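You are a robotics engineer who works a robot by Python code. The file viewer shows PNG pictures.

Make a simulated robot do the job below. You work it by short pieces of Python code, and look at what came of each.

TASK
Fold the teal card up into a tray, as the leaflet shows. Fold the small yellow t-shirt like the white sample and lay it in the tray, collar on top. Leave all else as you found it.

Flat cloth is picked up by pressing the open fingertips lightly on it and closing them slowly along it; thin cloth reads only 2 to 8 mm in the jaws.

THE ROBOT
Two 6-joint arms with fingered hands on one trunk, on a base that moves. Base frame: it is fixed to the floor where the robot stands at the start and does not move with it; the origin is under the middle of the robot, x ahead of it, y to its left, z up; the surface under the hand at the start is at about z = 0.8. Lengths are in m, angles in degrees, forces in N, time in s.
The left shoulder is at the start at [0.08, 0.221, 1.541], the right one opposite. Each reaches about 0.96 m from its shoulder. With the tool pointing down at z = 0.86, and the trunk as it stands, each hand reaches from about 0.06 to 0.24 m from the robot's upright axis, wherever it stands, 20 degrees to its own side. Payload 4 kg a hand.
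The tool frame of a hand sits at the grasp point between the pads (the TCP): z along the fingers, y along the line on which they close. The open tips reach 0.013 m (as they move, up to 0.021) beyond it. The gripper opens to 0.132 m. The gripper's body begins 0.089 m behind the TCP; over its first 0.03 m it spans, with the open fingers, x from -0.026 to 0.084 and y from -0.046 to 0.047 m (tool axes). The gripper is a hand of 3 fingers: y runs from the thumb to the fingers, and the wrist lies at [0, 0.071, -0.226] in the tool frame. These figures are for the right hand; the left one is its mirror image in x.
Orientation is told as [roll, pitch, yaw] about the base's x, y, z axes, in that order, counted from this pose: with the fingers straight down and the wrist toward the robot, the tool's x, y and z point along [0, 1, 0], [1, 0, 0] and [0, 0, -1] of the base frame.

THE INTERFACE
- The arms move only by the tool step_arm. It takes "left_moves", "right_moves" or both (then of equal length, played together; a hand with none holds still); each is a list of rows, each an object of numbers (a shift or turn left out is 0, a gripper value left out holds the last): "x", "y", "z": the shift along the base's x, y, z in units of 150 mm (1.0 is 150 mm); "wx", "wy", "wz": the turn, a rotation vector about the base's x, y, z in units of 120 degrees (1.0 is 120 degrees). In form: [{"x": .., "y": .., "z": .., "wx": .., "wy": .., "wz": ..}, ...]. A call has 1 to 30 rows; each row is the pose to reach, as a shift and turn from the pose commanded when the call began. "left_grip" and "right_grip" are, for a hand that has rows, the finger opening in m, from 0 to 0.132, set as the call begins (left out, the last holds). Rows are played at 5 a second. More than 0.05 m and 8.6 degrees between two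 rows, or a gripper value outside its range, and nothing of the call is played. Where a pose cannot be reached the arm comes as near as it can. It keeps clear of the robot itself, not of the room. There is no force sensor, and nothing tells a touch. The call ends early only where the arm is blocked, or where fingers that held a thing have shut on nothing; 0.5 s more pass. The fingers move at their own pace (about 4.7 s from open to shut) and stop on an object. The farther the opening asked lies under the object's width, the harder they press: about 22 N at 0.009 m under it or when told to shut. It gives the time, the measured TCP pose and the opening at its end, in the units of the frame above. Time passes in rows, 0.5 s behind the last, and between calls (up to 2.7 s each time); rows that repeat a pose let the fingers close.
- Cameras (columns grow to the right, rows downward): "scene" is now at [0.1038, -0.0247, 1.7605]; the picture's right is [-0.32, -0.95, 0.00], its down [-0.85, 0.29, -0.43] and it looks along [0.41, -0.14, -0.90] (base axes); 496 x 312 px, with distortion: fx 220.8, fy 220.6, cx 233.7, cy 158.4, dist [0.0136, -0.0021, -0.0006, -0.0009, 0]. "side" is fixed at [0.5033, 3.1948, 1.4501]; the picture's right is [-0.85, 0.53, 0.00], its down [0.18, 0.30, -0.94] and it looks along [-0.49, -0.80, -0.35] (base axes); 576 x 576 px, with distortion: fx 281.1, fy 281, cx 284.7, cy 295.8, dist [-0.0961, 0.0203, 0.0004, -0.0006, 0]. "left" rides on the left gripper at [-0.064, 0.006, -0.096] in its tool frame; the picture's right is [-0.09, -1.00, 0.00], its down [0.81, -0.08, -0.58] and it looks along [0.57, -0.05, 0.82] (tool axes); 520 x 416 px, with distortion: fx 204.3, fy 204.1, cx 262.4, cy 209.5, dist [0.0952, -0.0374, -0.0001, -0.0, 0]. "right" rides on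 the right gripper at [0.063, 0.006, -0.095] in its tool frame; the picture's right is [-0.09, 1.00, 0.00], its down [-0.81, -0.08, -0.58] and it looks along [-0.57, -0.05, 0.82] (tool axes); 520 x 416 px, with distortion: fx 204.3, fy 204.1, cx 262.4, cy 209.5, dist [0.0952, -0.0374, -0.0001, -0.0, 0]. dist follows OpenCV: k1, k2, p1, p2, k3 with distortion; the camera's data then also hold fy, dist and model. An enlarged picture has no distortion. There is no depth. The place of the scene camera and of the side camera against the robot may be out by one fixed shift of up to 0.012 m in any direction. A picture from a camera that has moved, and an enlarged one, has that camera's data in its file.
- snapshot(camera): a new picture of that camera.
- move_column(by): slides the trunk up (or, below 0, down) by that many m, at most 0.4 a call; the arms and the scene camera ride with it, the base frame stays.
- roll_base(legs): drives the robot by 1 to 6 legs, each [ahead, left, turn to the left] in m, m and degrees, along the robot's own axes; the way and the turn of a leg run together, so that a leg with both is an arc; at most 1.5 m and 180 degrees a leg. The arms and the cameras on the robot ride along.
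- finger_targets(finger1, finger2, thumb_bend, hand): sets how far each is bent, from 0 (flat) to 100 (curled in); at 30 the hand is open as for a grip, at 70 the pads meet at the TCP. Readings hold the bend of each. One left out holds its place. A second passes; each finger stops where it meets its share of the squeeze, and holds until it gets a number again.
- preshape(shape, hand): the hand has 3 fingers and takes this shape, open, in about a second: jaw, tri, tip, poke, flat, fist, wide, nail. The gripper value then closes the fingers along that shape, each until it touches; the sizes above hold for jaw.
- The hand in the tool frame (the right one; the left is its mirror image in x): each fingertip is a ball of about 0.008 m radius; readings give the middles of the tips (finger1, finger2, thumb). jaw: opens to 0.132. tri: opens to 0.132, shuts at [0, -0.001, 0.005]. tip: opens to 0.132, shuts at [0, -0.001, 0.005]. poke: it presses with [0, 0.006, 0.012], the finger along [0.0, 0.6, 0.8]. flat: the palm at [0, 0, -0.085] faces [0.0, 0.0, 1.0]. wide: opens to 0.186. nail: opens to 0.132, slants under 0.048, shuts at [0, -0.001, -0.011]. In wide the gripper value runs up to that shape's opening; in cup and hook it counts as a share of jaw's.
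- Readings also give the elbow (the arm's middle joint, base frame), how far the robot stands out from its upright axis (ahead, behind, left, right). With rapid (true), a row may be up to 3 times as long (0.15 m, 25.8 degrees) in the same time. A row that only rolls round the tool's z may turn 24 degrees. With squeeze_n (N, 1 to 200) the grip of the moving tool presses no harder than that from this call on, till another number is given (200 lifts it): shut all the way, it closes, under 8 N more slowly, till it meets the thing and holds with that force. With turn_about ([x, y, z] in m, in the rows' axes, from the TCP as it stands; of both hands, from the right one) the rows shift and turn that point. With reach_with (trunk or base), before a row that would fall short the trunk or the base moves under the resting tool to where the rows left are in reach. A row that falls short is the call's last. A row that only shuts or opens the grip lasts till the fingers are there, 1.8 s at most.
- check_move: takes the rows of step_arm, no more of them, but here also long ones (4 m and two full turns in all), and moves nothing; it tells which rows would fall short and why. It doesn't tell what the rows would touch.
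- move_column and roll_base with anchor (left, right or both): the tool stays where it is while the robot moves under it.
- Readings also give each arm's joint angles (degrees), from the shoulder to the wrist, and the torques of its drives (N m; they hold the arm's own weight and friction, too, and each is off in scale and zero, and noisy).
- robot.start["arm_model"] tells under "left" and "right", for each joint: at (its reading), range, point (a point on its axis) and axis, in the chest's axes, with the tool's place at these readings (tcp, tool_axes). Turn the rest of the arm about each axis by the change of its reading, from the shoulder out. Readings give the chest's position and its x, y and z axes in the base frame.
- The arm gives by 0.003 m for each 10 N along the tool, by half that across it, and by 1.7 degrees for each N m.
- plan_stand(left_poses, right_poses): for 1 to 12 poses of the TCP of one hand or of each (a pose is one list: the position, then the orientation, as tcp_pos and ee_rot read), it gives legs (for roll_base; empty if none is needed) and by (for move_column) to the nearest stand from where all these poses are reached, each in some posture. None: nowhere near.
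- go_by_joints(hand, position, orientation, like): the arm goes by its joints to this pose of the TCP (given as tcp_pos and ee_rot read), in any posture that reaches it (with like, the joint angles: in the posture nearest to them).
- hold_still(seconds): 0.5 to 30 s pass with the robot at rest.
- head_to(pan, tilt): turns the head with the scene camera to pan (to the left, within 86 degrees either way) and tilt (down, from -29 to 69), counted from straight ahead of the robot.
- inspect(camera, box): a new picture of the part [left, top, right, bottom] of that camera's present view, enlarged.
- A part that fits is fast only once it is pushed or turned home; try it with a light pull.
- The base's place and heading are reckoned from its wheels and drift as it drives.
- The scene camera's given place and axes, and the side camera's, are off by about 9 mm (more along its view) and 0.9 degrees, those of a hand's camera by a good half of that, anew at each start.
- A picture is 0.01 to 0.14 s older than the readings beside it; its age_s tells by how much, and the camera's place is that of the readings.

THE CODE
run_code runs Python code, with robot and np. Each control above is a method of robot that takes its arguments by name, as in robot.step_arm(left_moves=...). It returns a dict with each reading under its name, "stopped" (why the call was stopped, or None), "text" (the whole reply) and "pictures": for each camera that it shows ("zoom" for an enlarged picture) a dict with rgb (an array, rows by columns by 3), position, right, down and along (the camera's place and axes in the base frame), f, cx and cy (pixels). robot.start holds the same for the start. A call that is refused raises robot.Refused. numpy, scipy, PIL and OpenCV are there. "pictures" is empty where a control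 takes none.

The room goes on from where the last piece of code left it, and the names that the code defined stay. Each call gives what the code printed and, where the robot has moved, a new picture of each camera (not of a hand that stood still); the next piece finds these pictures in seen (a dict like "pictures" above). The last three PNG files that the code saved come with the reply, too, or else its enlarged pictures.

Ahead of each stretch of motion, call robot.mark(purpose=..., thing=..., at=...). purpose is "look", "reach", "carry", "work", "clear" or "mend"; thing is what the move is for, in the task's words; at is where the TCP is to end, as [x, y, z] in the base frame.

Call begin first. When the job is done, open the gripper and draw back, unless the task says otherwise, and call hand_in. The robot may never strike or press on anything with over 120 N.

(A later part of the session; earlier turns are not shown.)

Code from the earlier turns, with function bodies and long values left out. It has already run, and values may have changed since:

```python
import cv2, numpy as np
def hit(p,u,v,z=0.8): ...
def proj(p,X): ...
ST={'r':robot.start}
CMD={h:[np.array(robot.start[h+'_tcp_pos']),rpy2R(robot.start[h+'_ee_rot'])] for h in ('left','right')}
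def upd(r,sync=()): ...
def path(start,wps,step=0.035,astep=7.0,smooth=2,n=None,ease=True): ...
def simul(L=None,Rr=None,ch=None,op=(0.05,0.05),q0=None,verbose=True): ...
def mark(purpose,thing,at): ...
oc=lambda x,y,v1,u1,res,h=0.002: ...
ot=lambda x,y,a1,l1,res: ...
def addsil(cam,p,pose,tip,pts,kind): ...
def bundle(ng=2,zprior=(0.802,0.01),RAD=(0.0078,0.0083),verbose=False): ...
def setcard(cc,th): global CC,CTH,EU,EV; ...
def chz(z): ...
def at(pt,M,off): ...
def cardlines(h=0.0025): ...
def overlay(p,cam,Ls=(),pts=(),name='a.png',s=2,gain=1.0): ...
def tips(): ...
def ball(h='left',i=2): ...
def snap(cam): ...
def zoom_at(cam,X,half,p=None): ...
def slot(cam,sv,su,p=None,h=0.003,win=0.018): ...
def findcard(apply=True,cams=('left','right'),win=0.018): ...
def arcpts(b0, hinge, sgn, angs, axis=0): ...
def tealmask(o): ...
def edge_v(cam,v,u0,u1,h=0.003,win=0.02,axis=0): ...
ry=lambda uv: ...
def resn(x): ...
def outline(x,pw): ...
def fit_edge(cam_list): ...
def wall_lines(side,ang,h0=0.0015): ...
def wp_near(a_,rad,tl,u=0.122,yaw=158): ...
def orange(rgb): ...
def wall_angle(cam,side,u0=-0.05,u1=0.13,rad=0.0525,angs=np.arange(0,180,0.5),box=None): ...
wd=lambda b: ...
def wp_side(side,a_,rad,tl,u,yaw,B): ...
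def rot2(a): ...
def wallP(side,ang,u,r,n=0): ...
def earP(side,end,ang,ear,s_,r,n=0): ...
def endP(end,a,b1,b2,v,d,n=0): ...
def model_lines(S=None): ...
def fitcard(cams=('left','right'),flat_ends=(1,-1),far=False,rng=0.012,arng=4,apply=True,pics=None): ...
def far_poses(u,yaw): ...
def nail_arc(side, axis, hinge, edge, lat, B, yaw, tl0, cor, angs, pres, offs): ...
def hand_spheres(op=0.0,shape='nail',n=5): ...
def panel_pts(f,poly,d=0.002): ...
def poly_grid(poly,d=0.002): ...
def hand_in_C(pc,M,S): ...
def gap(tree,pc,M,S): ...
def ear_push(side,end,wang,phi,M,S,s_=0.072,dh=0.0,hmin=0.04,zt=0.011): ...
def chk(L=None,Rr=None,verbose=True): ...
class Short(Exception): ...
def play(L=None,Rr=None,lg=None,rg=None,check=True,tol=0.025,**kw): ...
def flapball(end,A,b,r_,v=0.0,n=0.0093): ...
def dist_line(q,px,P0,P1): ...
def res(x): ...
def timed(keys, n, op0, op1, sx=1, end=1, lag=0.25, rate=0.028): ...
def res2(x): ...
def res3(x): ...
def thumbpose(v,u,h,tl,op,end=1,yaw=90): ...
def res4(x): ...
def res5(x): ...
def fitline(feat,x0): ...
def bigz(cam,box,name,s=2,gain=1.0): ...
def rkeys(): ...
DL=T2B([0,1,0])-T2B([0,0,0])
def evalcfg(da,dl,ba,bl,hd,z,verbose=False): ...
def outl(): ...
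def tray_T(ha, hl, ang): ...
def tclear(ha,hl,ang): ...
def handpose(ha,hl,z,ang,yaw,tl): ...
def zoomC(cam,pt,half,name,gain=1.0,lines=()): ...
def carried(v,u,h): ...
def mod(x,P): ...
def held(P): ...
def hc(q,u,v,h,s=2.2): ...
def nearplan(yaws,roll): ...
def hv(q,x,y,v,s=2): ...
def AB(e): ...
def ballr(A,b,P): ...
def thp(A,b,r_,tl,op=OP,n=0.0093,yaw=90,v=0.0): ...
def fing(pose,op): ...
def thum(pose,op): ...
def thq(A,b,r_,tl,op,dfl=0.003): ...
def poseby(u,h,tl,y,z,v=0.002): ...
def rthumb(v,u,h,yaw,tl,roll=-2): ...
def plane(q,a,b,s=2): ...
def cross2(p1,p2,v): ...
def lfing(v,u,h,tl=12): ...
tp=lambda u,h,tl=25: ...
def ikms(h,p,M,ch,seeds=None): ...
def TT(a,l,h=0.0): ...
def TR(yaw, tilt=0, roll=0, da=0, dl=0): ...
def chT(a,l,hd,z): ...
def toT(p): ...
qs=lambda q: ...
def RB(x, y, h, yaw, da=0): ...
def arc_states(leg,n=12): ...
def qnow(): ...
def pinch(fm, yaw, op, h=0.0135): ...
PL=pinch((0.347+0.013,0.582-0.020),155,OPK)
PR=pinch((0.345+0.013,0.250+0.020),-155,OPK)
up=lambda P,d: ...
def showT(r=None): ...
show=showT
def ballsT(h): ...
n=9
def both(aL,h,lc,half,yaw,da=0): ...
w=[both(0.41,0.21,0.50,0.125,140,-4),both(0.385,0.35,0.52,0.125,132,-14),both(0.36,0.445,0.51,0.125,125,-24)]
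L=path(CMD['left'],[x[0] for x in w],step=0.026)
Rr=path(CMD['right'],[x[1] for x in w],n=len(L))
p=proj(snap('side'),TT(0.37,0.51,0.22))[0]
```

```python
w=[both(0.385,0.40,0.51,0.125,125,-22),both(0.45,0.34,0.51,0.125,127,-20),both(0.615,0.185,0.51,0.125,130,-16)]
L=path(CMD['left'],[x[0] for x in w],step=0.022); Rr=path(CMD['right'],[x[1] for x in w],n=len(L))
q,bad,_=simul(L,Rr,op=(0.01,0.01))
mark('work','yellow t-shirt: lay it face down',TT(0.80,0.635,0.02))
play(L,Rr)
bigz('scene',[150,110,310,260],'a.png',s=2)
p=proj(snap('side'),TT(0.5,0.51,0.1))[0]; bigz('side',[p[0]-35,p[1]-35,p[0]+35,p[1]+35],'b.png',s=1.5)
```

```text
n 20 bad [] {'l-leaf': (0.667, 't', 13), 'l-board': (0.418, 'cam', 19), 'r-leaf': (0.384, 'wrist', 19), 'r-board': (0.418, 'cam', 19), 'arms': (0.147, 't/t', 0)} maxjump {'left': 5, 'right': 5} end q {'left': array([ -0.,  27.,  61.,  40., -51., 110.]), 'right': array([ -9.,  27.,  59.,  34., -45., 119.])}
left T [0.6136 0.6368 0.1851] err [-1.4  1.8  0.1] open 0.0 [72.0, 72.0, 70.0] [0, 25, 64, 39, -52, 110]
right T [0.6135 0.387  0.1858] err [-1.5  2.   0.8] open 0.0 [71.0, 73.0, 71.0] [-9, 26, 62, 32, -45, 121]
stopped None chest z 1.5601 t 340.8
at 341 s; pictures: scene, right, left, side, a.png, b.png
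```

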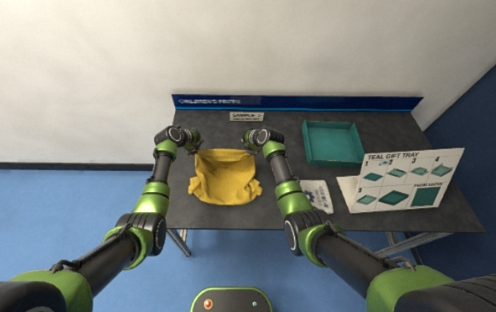

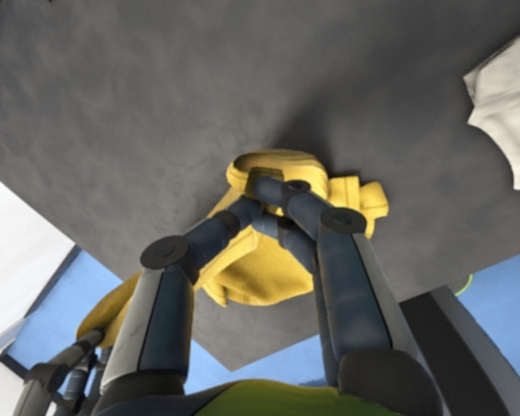

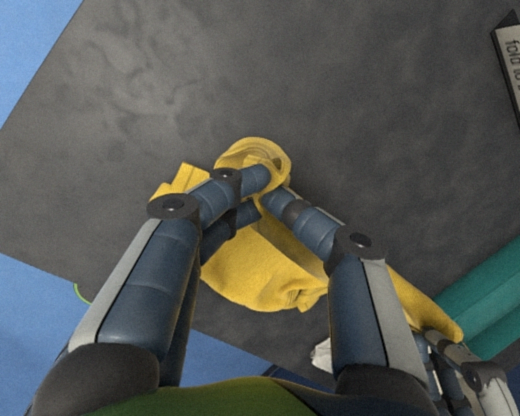

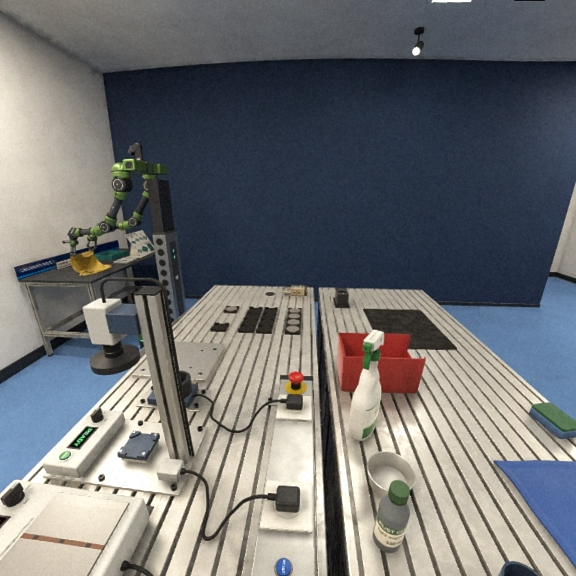

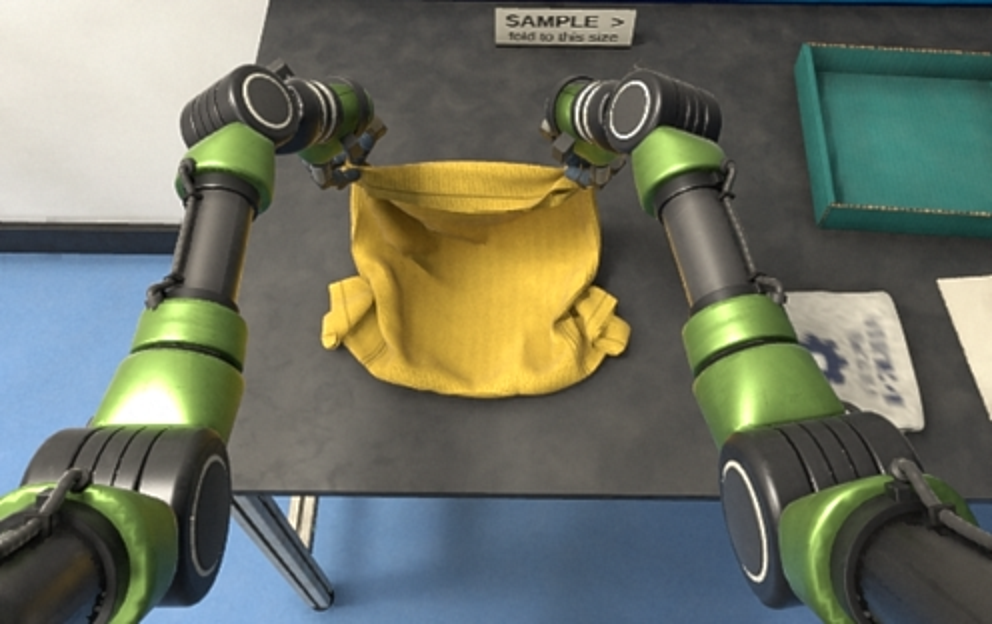

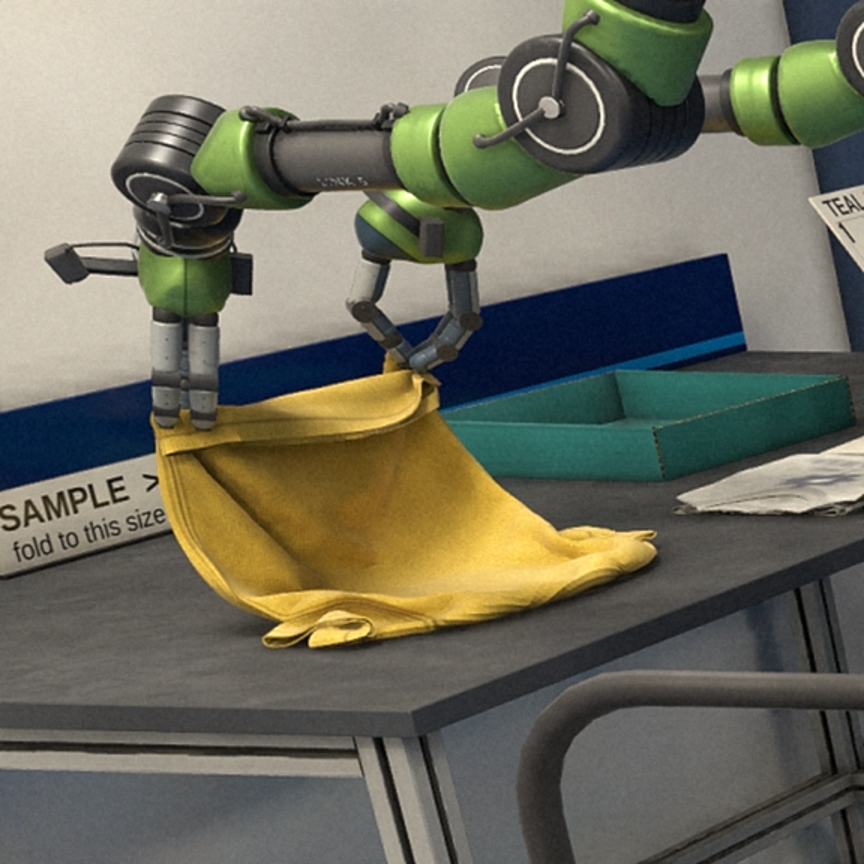

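```python
bigz('scene',[182,165,268,215],'a.png',s=2)
p=proj(snap('side'),TT(0.45,0.51,0.02))[0]; bigz('side',[p[0]-20,p[1]-20,p[0]+20,p[1]+20],'b.png',s=1.5)
bigz('left',[180,200,360,340],'c.png',s=1.6,gain=1.2)
s=snap('scene'); print(toT(hit(s,228,205,0.81)))
```

```text
[0.406 0.494 0.01 ]
at 341 s; pictures: a.png, b.png, c.png
```

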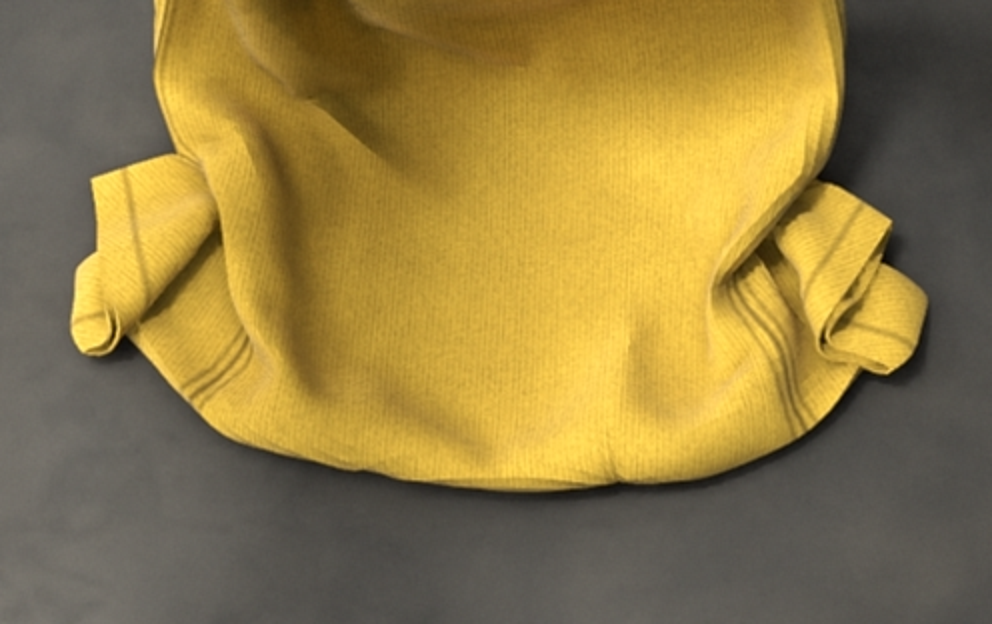

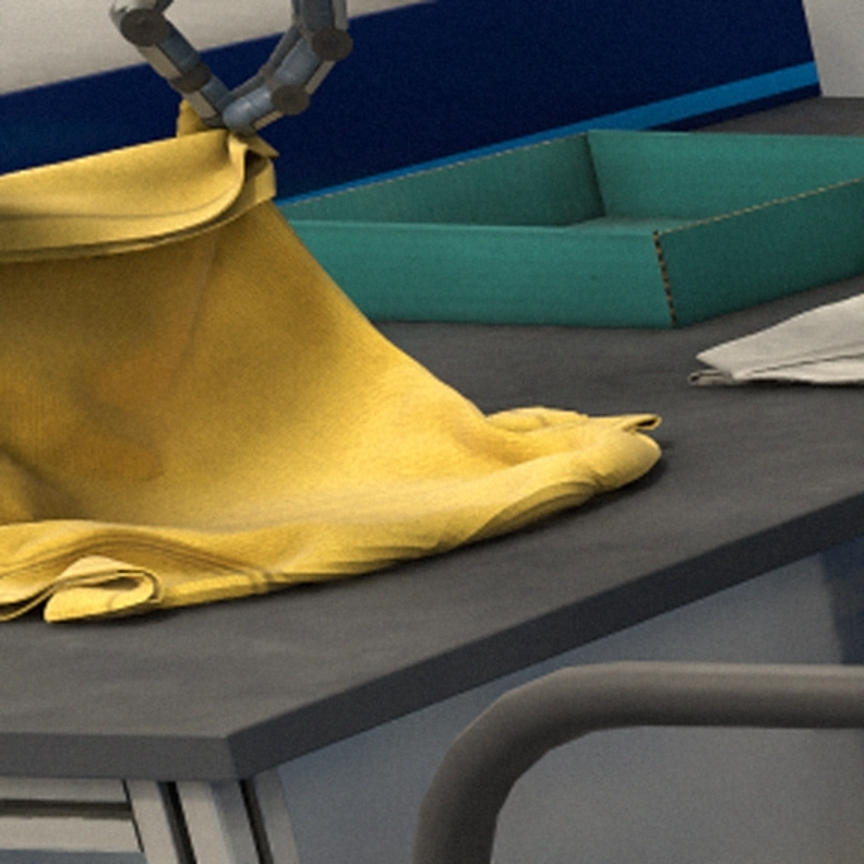

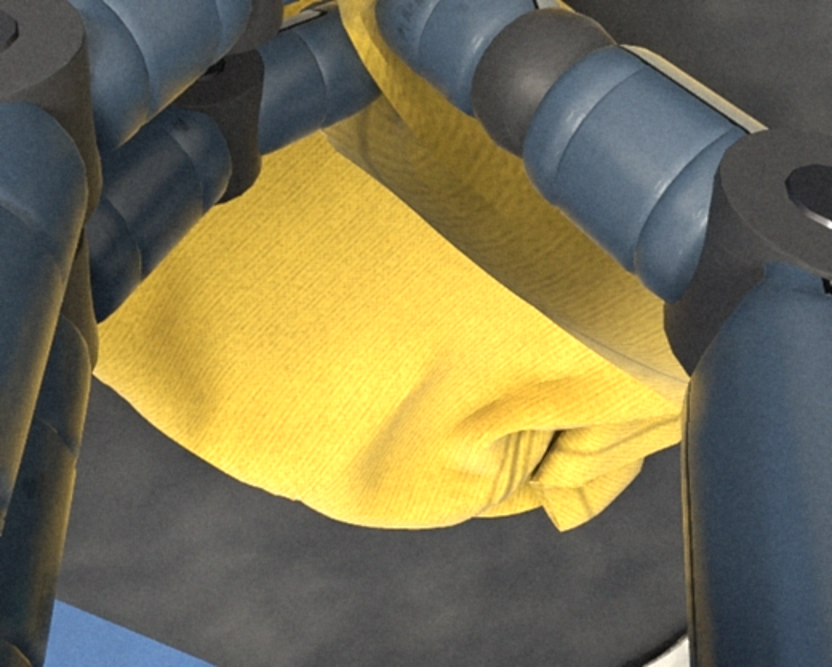

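```python
w=[both(0.48,0.30,0.51,0.125,128,-16),both(0.33,0.36,0.51,0.125,126,-14),both(0.235,0.28,0.51,0.125,128,-6),both(0.235,0.17,0.51,0.125,130,0)]
L=path(CMD['left'],[x[0] for x in w],step=0.028); Rr=path(CMD['right'],[x[1] for x in w],n=len(L))
q,bad,_=simul(L,Rr,op=(0.01,0.01))
mark('mend','yellow t-shirt: free the tucked collar',L[-1][0])
if not bad:
    play(L,Rr)
    p=proj(snap('side'),TT(0.26,0.51,0.0))[0]; bigz('side',[p[0]-35,p[1]-35,p[0]+35,p[1]+35],'b.png',s=1.5)
    bigz('scene',[160,170,300,280],'a.png',s=2)
```

```text
n 24 bad [] {'l-leaf': (0.667, 't', 3), 'l-board': (0.43, 'cam', 0), 'r-leaf': (0.388, 'wrist', 0), 'r-board': (0.43, 'cam', 0), 'arms': (0.149, 't/t', 10)} maxjump {'left': 6, 'right': 6} end q {'left': array([  0., -25., 120.,  32., -70., 125.]), 'right': array([-21., -23., 118.,  21., -61., 147.])}
left T [0.233  0.6365 0.1705] err [-2.   1.5  0.5] open 0.0 [72.0, 72.0, 70.0] [1, -26, 120, 32, -70, 124]
right T [0.2327 0.3873 0.1709] err [-2.3  2.3  0.9] open 0.0 [71.0, 73.0, 71.0] [-22, -23, 119, 20, -61, 148]
stopped None chest z 1.5601 t 346.3
at 347 s; pictures: scene, right, left, side, b.png, a.png
```

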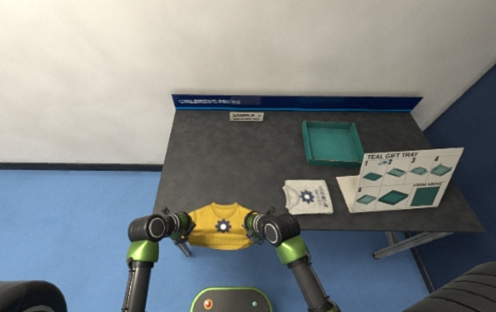

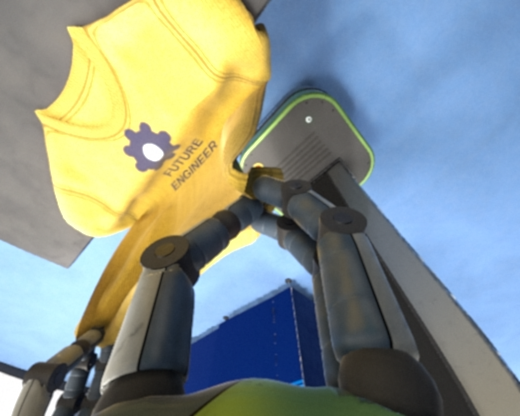

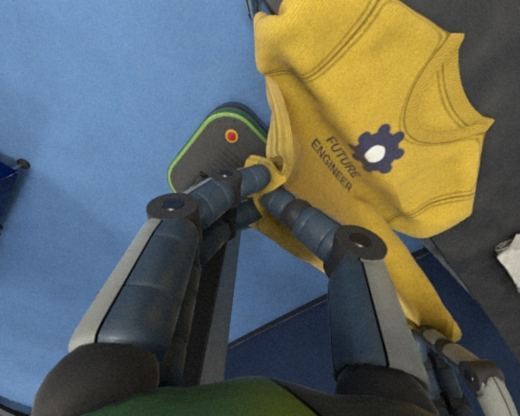

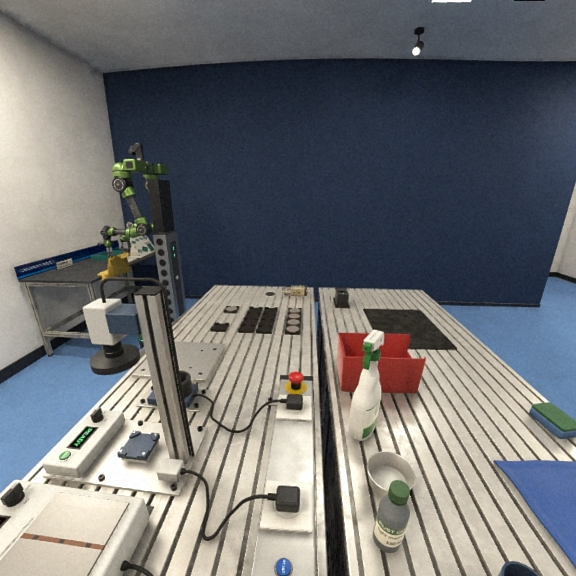

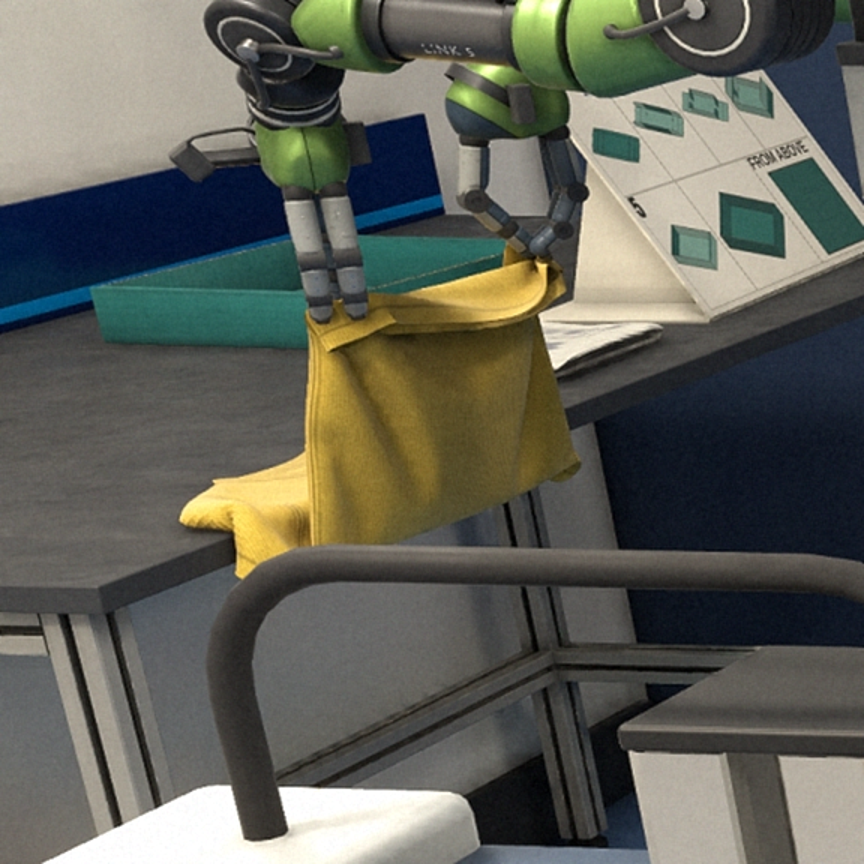

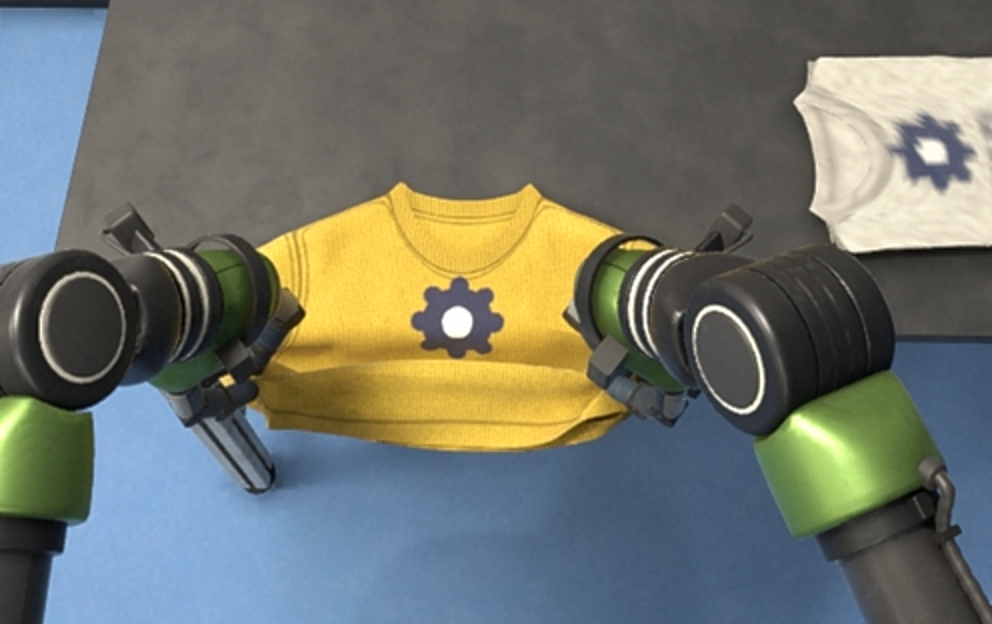

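```python
for top in [(0.24,0.39,-10,125),(0.25,0.40,-10,130),(0.25,0.40,-20,130),(0.26,0.41,-10,135),(0.22,0.37,-5,125)]:
    w=[both(top[0]-0.01,0.28,0.51,0.125,128,-4),both(top[0],top[1],0.51,0.125,top[3],top[2])]
    L=path(CMD['left'],[x[0] for x in w],step=0.03); Rr=path(CMD['right'],[x[1] for x in w],n=len(L))
    q,bad,_=simul(L,Rr,op=(0.01,0.01),verbose=False); print(top,bad,qs(q['left']),qs(q['right']),chk(L,Rr,False))
```

```text
(0.24, 0.39, -10, 125) [('l', 6), ('l', 7), ('r', 7), ('l', 8), ('r', 8)] [1, -17, 147, 33, -98, 136] [-23, -15, 147, 17, -91, 152] False
(0.25, 0.4, -10, 130) [('l', 7), ('l', 8), ('r', 8), ('l', 9), ('r', 9)] [0, -15, 147, 30, -98, 142] [-23, -12, 147, 14, -92, 157] False
(0.25, 0.4, -20, 130) [('l', 7), ('r', 7), ('l', 8), ('r', 8), ('l', 9), ('r', 9)] [0, -25, 147, 30, -83, 133] [-28, -21, 147, 8, -78, 154] False
(0.26, 0.41, -10, 135) [('l', 7), ('l', 8), ('r', 8), ('l', 9), ('r', 9)] [-1, -13, 147, 27, -98, 147] [-23, -10, 147, 11, -94, 161] False
(0.22, 0.37, -5, 125) [('l', 7), ('l', 8), ('r', 8)] [1, -19, 147, 33, -100, 137] [-23, -17, 147, 18, -92, 154] False
at 347 s; pictures: scene, side
```

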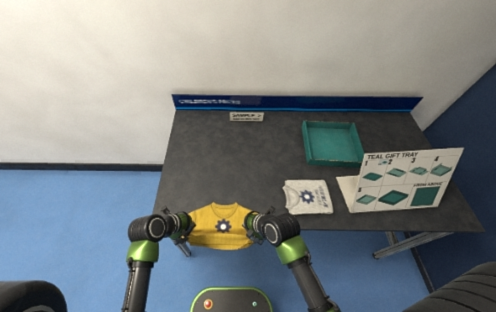

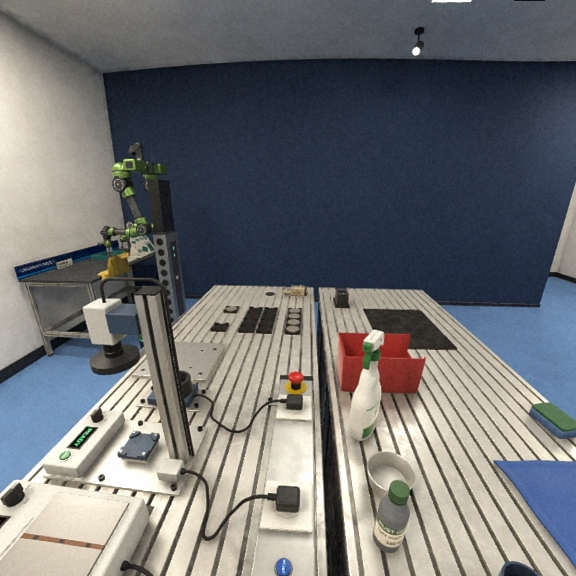

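```python
mark('mend','yellow t-shirt: free the tucked collar',TT(0.055,0.635,0.17))
r=upd(robot.roll_base(legs=[[-0.18,0,0]]),sync=('left','right')); show(r)
p=proj(snap('side'),TT(0.15,0.51,0.0))[0]; bigz('side',[p[0]-35,p[1]-35,p[0]+35,p[1]+35],'b.png',s=1.5)
bigz('scene',[160,170,300,280],'a.png',s=2)
```

```text
left T [0.05   0.6353 0.1711] err [0. 0. 0.] open 0.0 [72.0, 72.0, 70.0] [1, -26, 120, 32, -70, 124]
right T [0.0498 0.3852 0.1717] err [0. 0. 0.] open 0.0 [71.0, 73.0, 71.0] [-22, -23, 119, 20, -61, 148]
stopped None chest z 1.5601 t 348.8
at 351 s; pictures: scene, right, left, side, b.png, a.png
```

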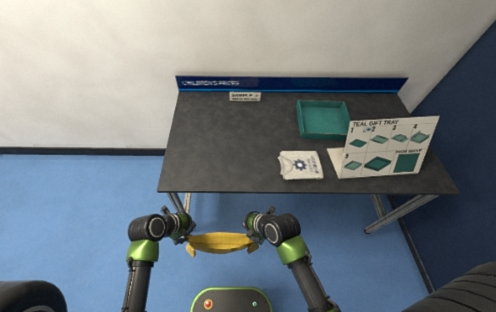

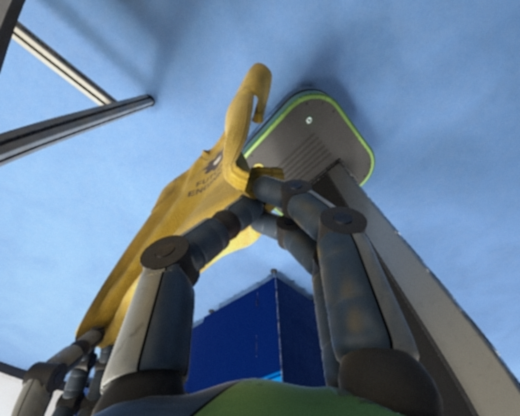

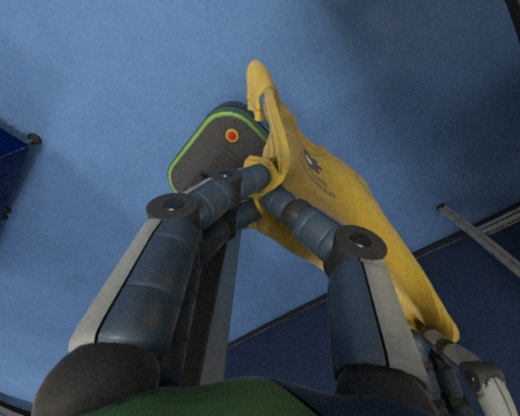

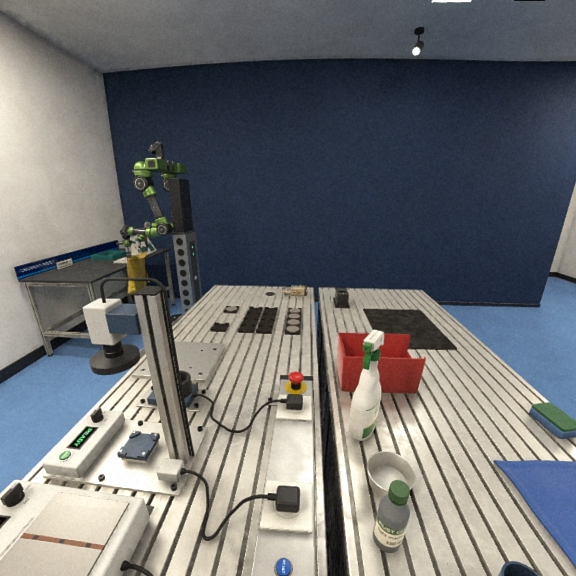

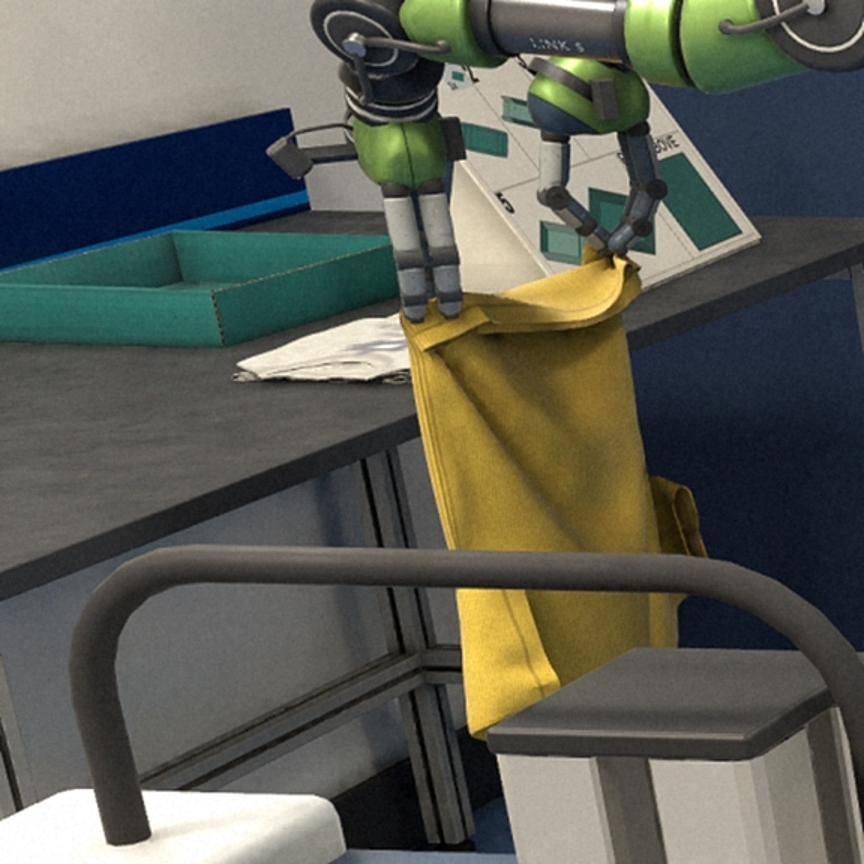

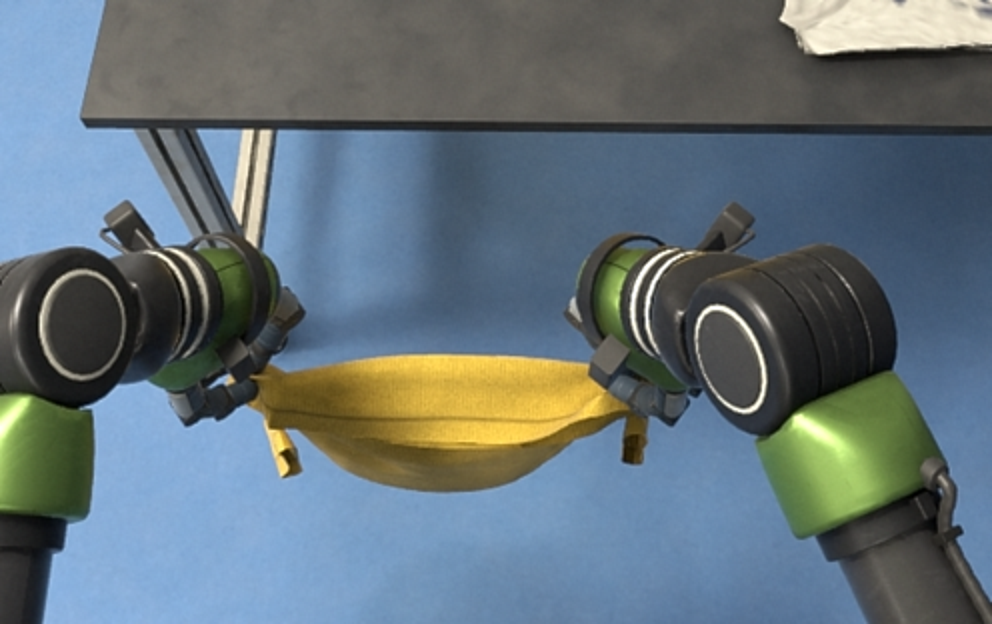

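```python
mark('work','yellow t-shirt: lay it face down',TT(0.755,0.635,0.02))
r=upd(robot.roll_base(legs=[[0.45,0,0]]),sync=('left','right')); show(r)
p=proj(snap('side'),TT(0.38,0.51,0.03))[0]; bigz('side',[p[0]-30,p[1]-30,p[0]+30,p[1]+30],'b.png',s=1.5)
bigz('scene',[150,190,300,312],'a.png',s=2)
```

```text
left T [0.5096 0.6374 0.1705] err [0. 0. 0.] open 0.0 [72.0, 72.0, 70.0] [1, -26, 120, 32, -70, 124]
right T [0.5093 0.3872 0.1711] err [0. 0. 0.] open 0.0 [71.0, 73.0, 71.0] [-22, -23, 119, 20, -61, 148]
stopped None chest z 1.5601 t 355.3
at 356 s; pictures: scene, right, left, side, b.png, a.png
```

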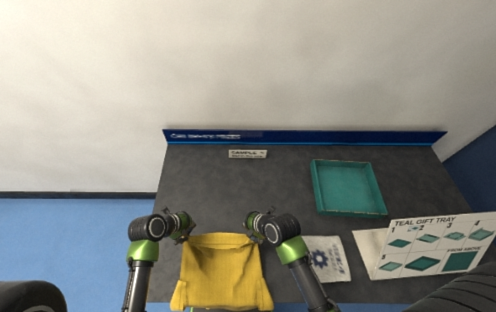

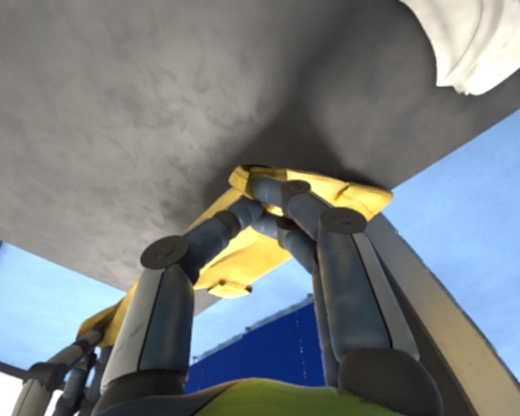

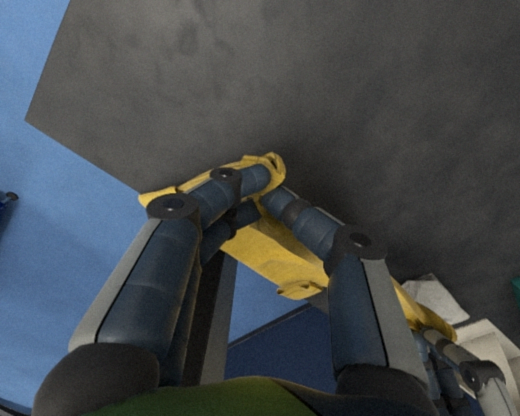

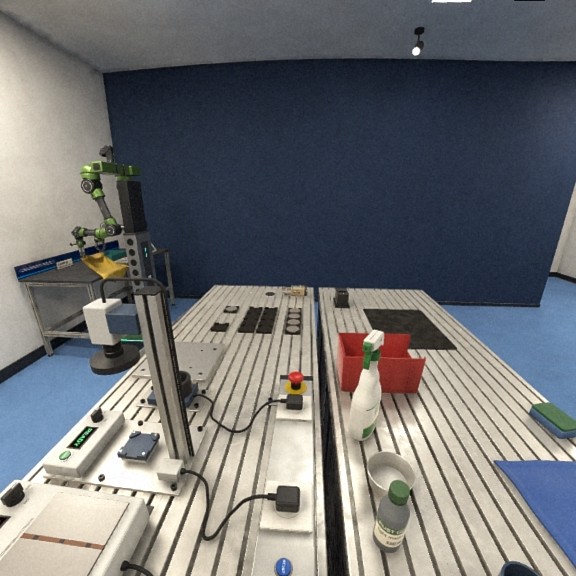

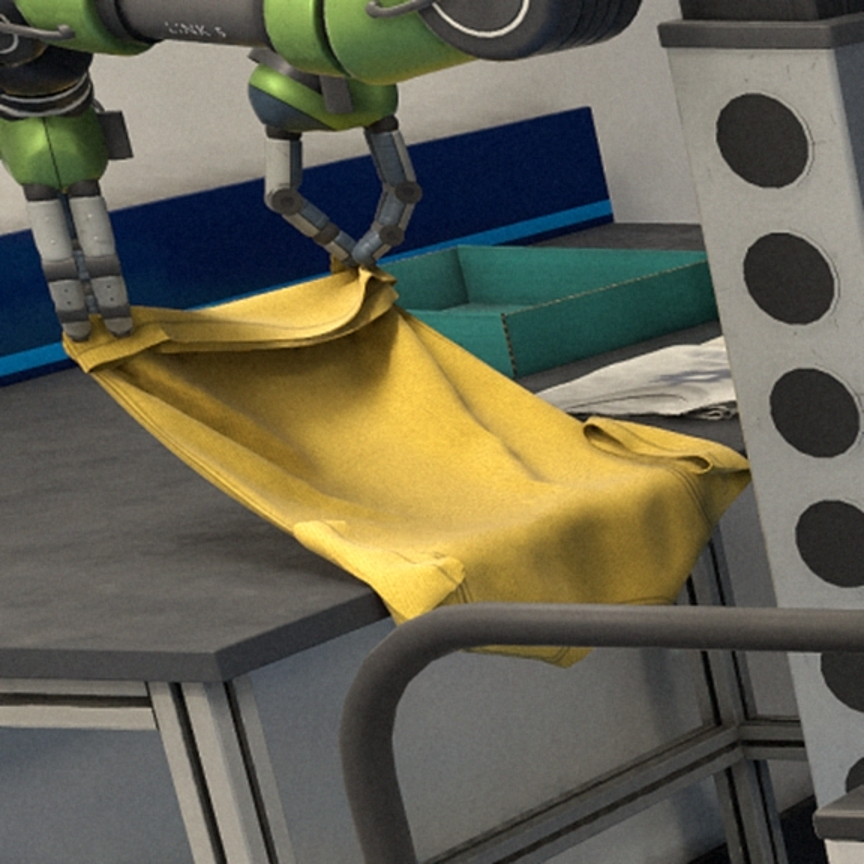

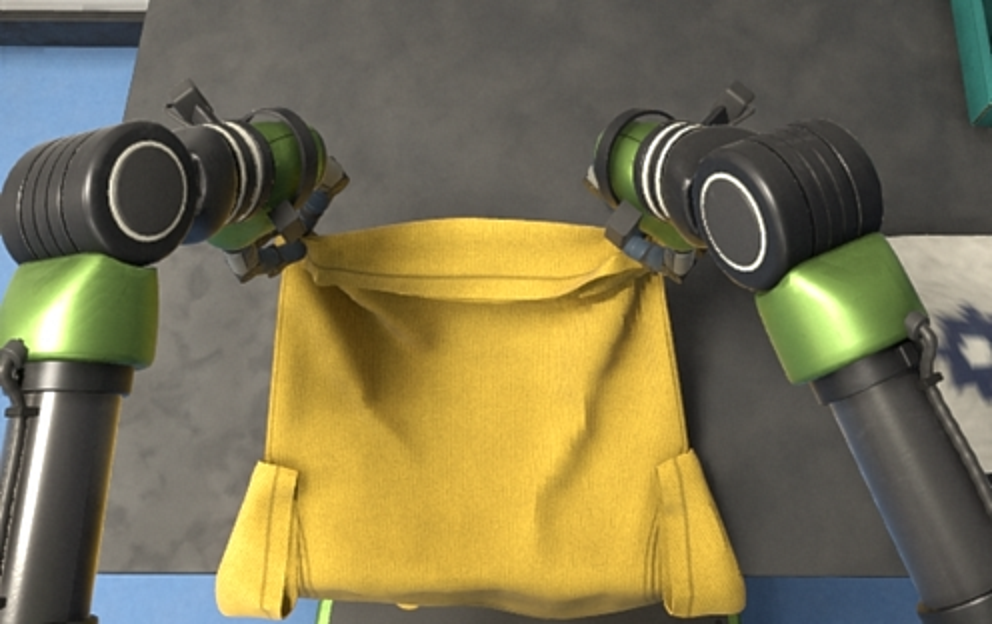

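```python
print(toT(np.r_[ST['r']['robot x, y, heading'][:2],0.8]),ST['r']['robot x, y, heading'])
for cz in (1.56,1.50,1.46):
    ch=chT(0.265,0.50,0,cz); print(cz)
    for da in (0,20,30,40,50):
        print('  end da',da,[(yw,[qs(x) for x in ikms('left',TT(0.75,0.635,0.03),TR(yw,da=da),ch)][:1]) for yw in (130,150)])
    for nm,h,p in (('Lfold hem','right',(0.77,0.655)),('Lfold hem end','right',(0.77,0.52)),('Lfold sleeve','left',(0.45,0.69)),('Lfold sleeve end','left',(0.45,0.47))):
        print('  ',nm,h,[y for y in range(-180,180,30) if ikms(h,TT(*p,0.013),TR(y),ch)])
```

```text
[0.1654 0.4646 0.    ] [0.4069, 0.2787, -35.8]
1.56
  end da 0 [(130, [[-5, 0, 74, 37, -50, 117]]), (150, [[-8, -2, 76, 22, -39, 145]])]
  end da 20 [(130, [[-4, 14, 57, 32, -64, 127]]), (150, [[-7, 11, 62, 20, -57, 151]])]
  end da 30 [(130, [[-4, 24, 40, 32, -67, 128]]), (150, [[-6, 20, 48, 21, -61, 152]])]
  end da 40 [(130, []), (150, [])]
  end da 50 [(130, []), (150, [])]
   Lfold hem right []
   Lfold hem end right [-180, -120, -90, 150]
   Lfold sleeve left [-180, -150, -120, -90, -60, -30, 0, 30, 60, 90, 120, 150]
   Lfold sleeve end left [-180, -150, -120, -90, -60, -30, 0, 30, 60, 90, 120, 150]
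1.5
  end da 0 [(130, [[-5, -3, 87, 32, -59, 124]]), (150, [[-8, -5, 90, 19, -49, 150]])]
  end da 20 [(130, [[-4, 10, 73, 30, -75, 133]]), (150, [[-7, 8, 77, 18, -67, 156]])]
  end da 30 [(130, [[-4, 18, 61, 30, -80, 136]]), (150, [[-6, 15, 66, 19, -74, 157]])]
  end da 40 [(130, [[-3, 27, 43, 31, -81, 136]]), (150, [[-6, 23, 51, 20, -77, 158]])]
  end da 50 [(130, []), (150, [])]
   Lfold hem right [-180, -150, -120, -90]
   Lfold hem end right [-180, -120, -90, -60, -30, 90, 120, 150]
   Lfold sleeve left [-180, -150, -120, -90, -60, 30, 60, 90, 120, 150]
   Lfold sleeve end left [-180, -150, -120, 0, 30, 60, 90, 120, 150]
1.46
  end da 0 [(130, [[-5, -3, 95, 30, -65, 128]]), (150, [[-8, -5, 97, 17, -55, 153]])]
  end da 20 [(130, [[-4, 9, 81, 29, -81, 137]]), (150, [[-7, 7, 85, 18, -74, 158]])]
  end da 30 [(130, [[-4, 16, 70, 30, -86, 140]]), (150, [[-6, 13, 75, 18, -81, 159]])]
  end da 40 [(130, [[-3, 23, 56, 30, -89, 141]]), (150, [[-6, 21, 62, 19, -85, 160]])]
  end da 50 [(130, [[-3, 34, 34, 31, -88, 140]]), (150, [[-5, 30, 44, 20, -86, 160]])]
   Lfold hem right [-180, -150, -120, -90, -60, 150]
   Lfold hem end right [-180, -120, -90, -60, -30, 0, 30, 60, 90, 120, 150]
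   Lfold sleeve left [-180, -150, -120, -90, 60, 90, 120, 150]
   Lfold sleeve end left [-180, -150, 0, 30, 60, 90, 120, 150]
at 356 s; pictures: none, as the robot has not moved
```

```python
r=upd(robot.roll_base(legs=[[0.095,0.028,-0.2]]),sync=('left','right')); print(r['stopped'],toT(np.r_[r['robot x, y, heading'][:2],0.8]),r['robot x, y, heading'])
r=upd(robot.move_column(by=-0.08),sync=('left','right')); show(r)
r=upd(robot.head_to(pan=0,tilt=69))
w=[both(0.68,0.075,0.515,0.126,133,18),both(0.745,0.045,0.51,0.128,138,40)]
L=path(CMD['left'],[x[0] for x in w],step=0.02); Rr=path(CMD['right'],[x[1] for x in w],n=len(L))
q,bad,_=simul(L,Rr,op=(0.01,0.01))
if not bad:
    play(L,Rr)
    p=proj(snap('side'),TT(0.55,0.51,0.03))[0]; bigz('side',[p[0]-32,p[1]-32,p[0]+32,p[1]+32],'b.png',s=1.5)
    bigz('scene',[140,120,310,290],'a.png',s=2)
```

```text
None [0.259  0.4909 0.    ] [0.4981, 0.2449, -36.0]
left T [0.6044 0.6651 0.0913] err [0. 0. 0.] open 0.0 [72.0, 72.0, 70.0] [1, -26, 120, 32, -70, 124]
right T [0.6034 0.415  0.0914] err [0. 0. 0.] open 0.0 [71.0, 73.0, 71.0] [-22, -23, 119, 20, -61, 148]
stopped None chest z 1.48 t 360.5
n 10 bad [] {'l-leaf': (0.698, 'wrist', 2), 'l-board': (0.179, 'wrist', 9), 'r-leaf': (0.328, 'elb', 6), 'r-board': (0.178, 'wrist', 9), 'arms': (0.154, 't/t', 0)} maxjump {'left': 9, 'right': 8} end q {'left': array([ -4.,  23.,  56.,  26., -86., 147.]), 'right': array([ -7.,  24.,  55.,  26., -85., 150.])}
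left T [0.7449 0.6379 0.044 ] err [-0.1 -0.1 -1. ] open 0.0 [72.0, 72.0, 70.0] [-4, 22, 58, 26, -87, 148]
right T [0.745  0.3816 0.0448] err [-0.  -0.4 -0.2] open 0.0 [71.0, 73.0, 72.0] [-7, 22, 58, 26, -85, 151]
stopped None chest z 1.48 t 364.3
at 364 s; pictures: scene, right, left, side, b.png, a.png
```

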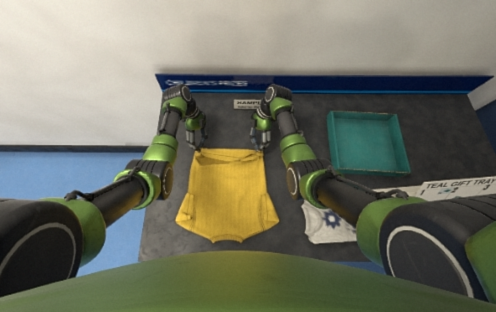

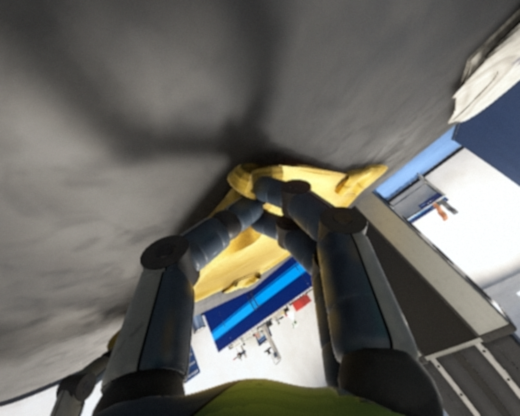

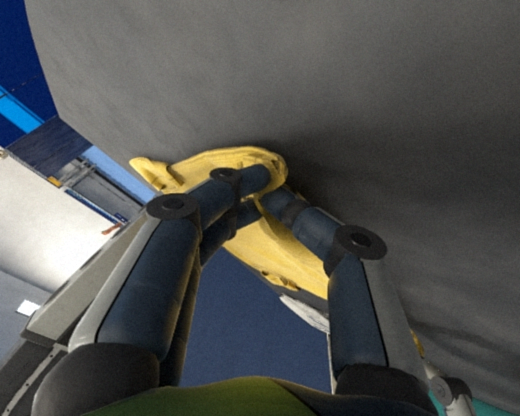

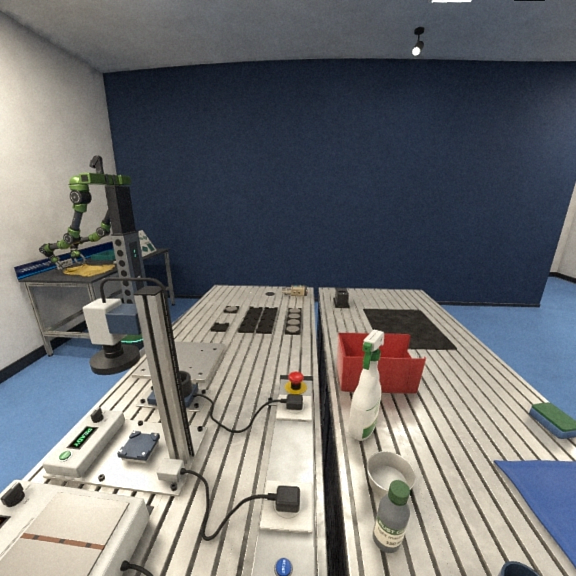

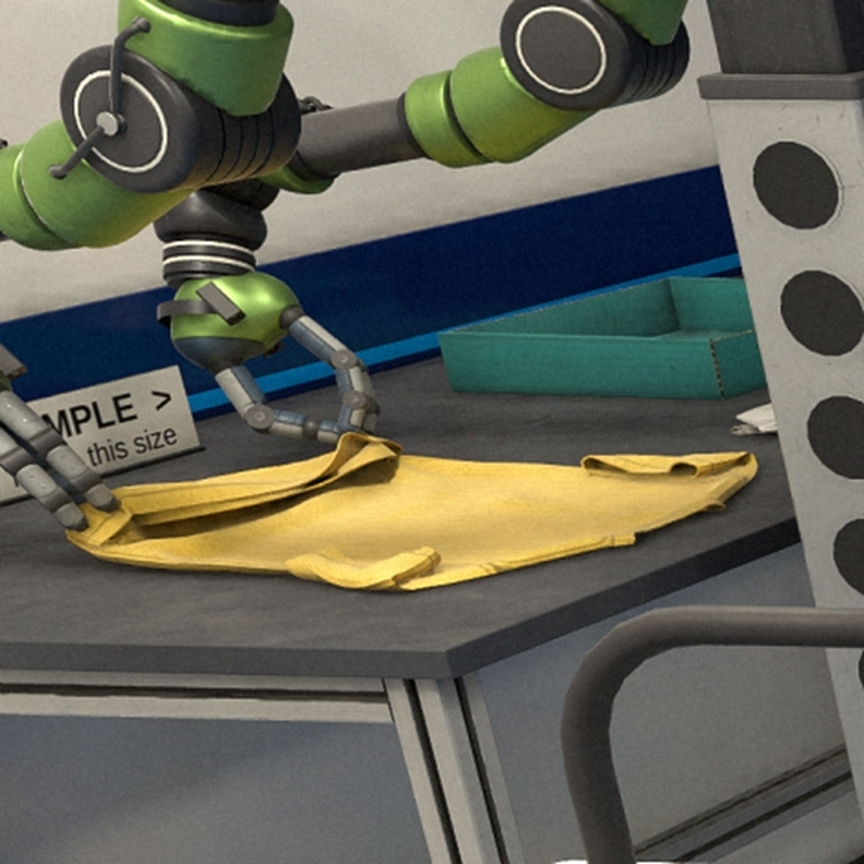

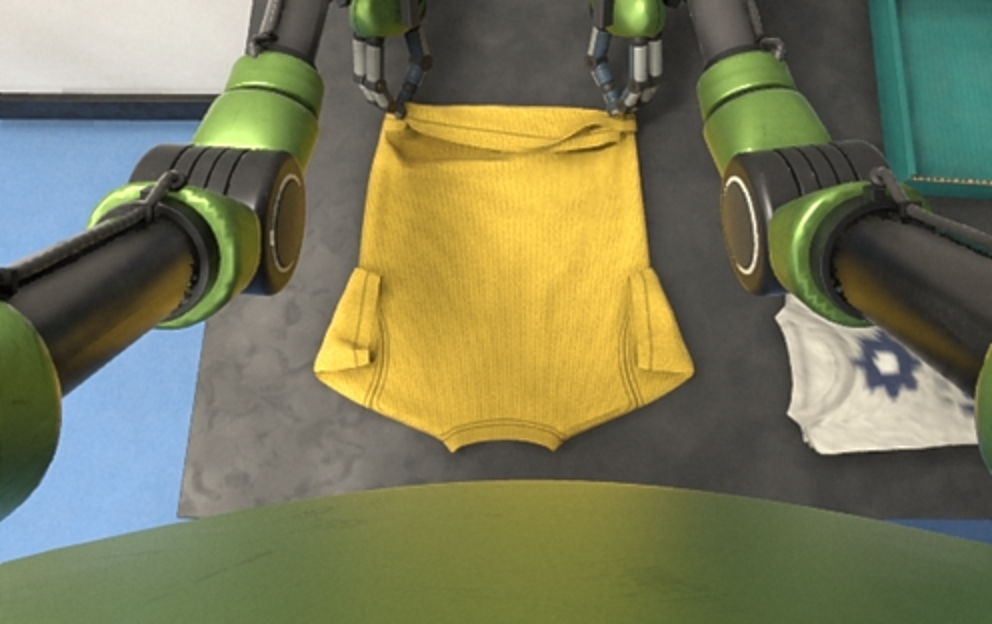

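```python
w=[both(0.752,0.04,0.51,0.132,138,40),both(0.758,0.04,0.51,0.135,138,40),both(0.762,0.045,0.51,0.135,138,38),both(0.762,0.055,0.51,0.135,138,32),both(0.755,0.065,0.51,0.133,138,25),both(0.745,0.07,0.51,0.13,138,18)]
L=[x[0] for x in w]; Rr=[x[1] for x in w]
mark('clear','yellow t-shirt: hem corners',L[-1][0])
play(L,Rr,lg=0.03,rg=0.03)
p=proj(snap('side'),TT(0.65,0.51,0.03))[0]; bigz('side',[p[0]-25,p[1]-25,p[0]+25,p[1]+25],'b.png',s=1.5)
bigz('scene',[170,125,290,255],'a.png',s=2)
```

```text
left T [0.745  0.64   0.0695] err [-0.   0.  -0.5] open 0.031 [61.0, 61.0, 60.0] [-4, 6, 88, 25, -80, 145]
right T [0.744  0.379  0.0697] err [-1.  -1.  -0.3] open 0.0291 [61.0, 61.0, 61.0] [-8, 6, 88, 24, -78, 149]
stopped None chest z 1.4799 t 367.1
at 367 s; pictures: scene, right, left, side, b.png, a.png
```

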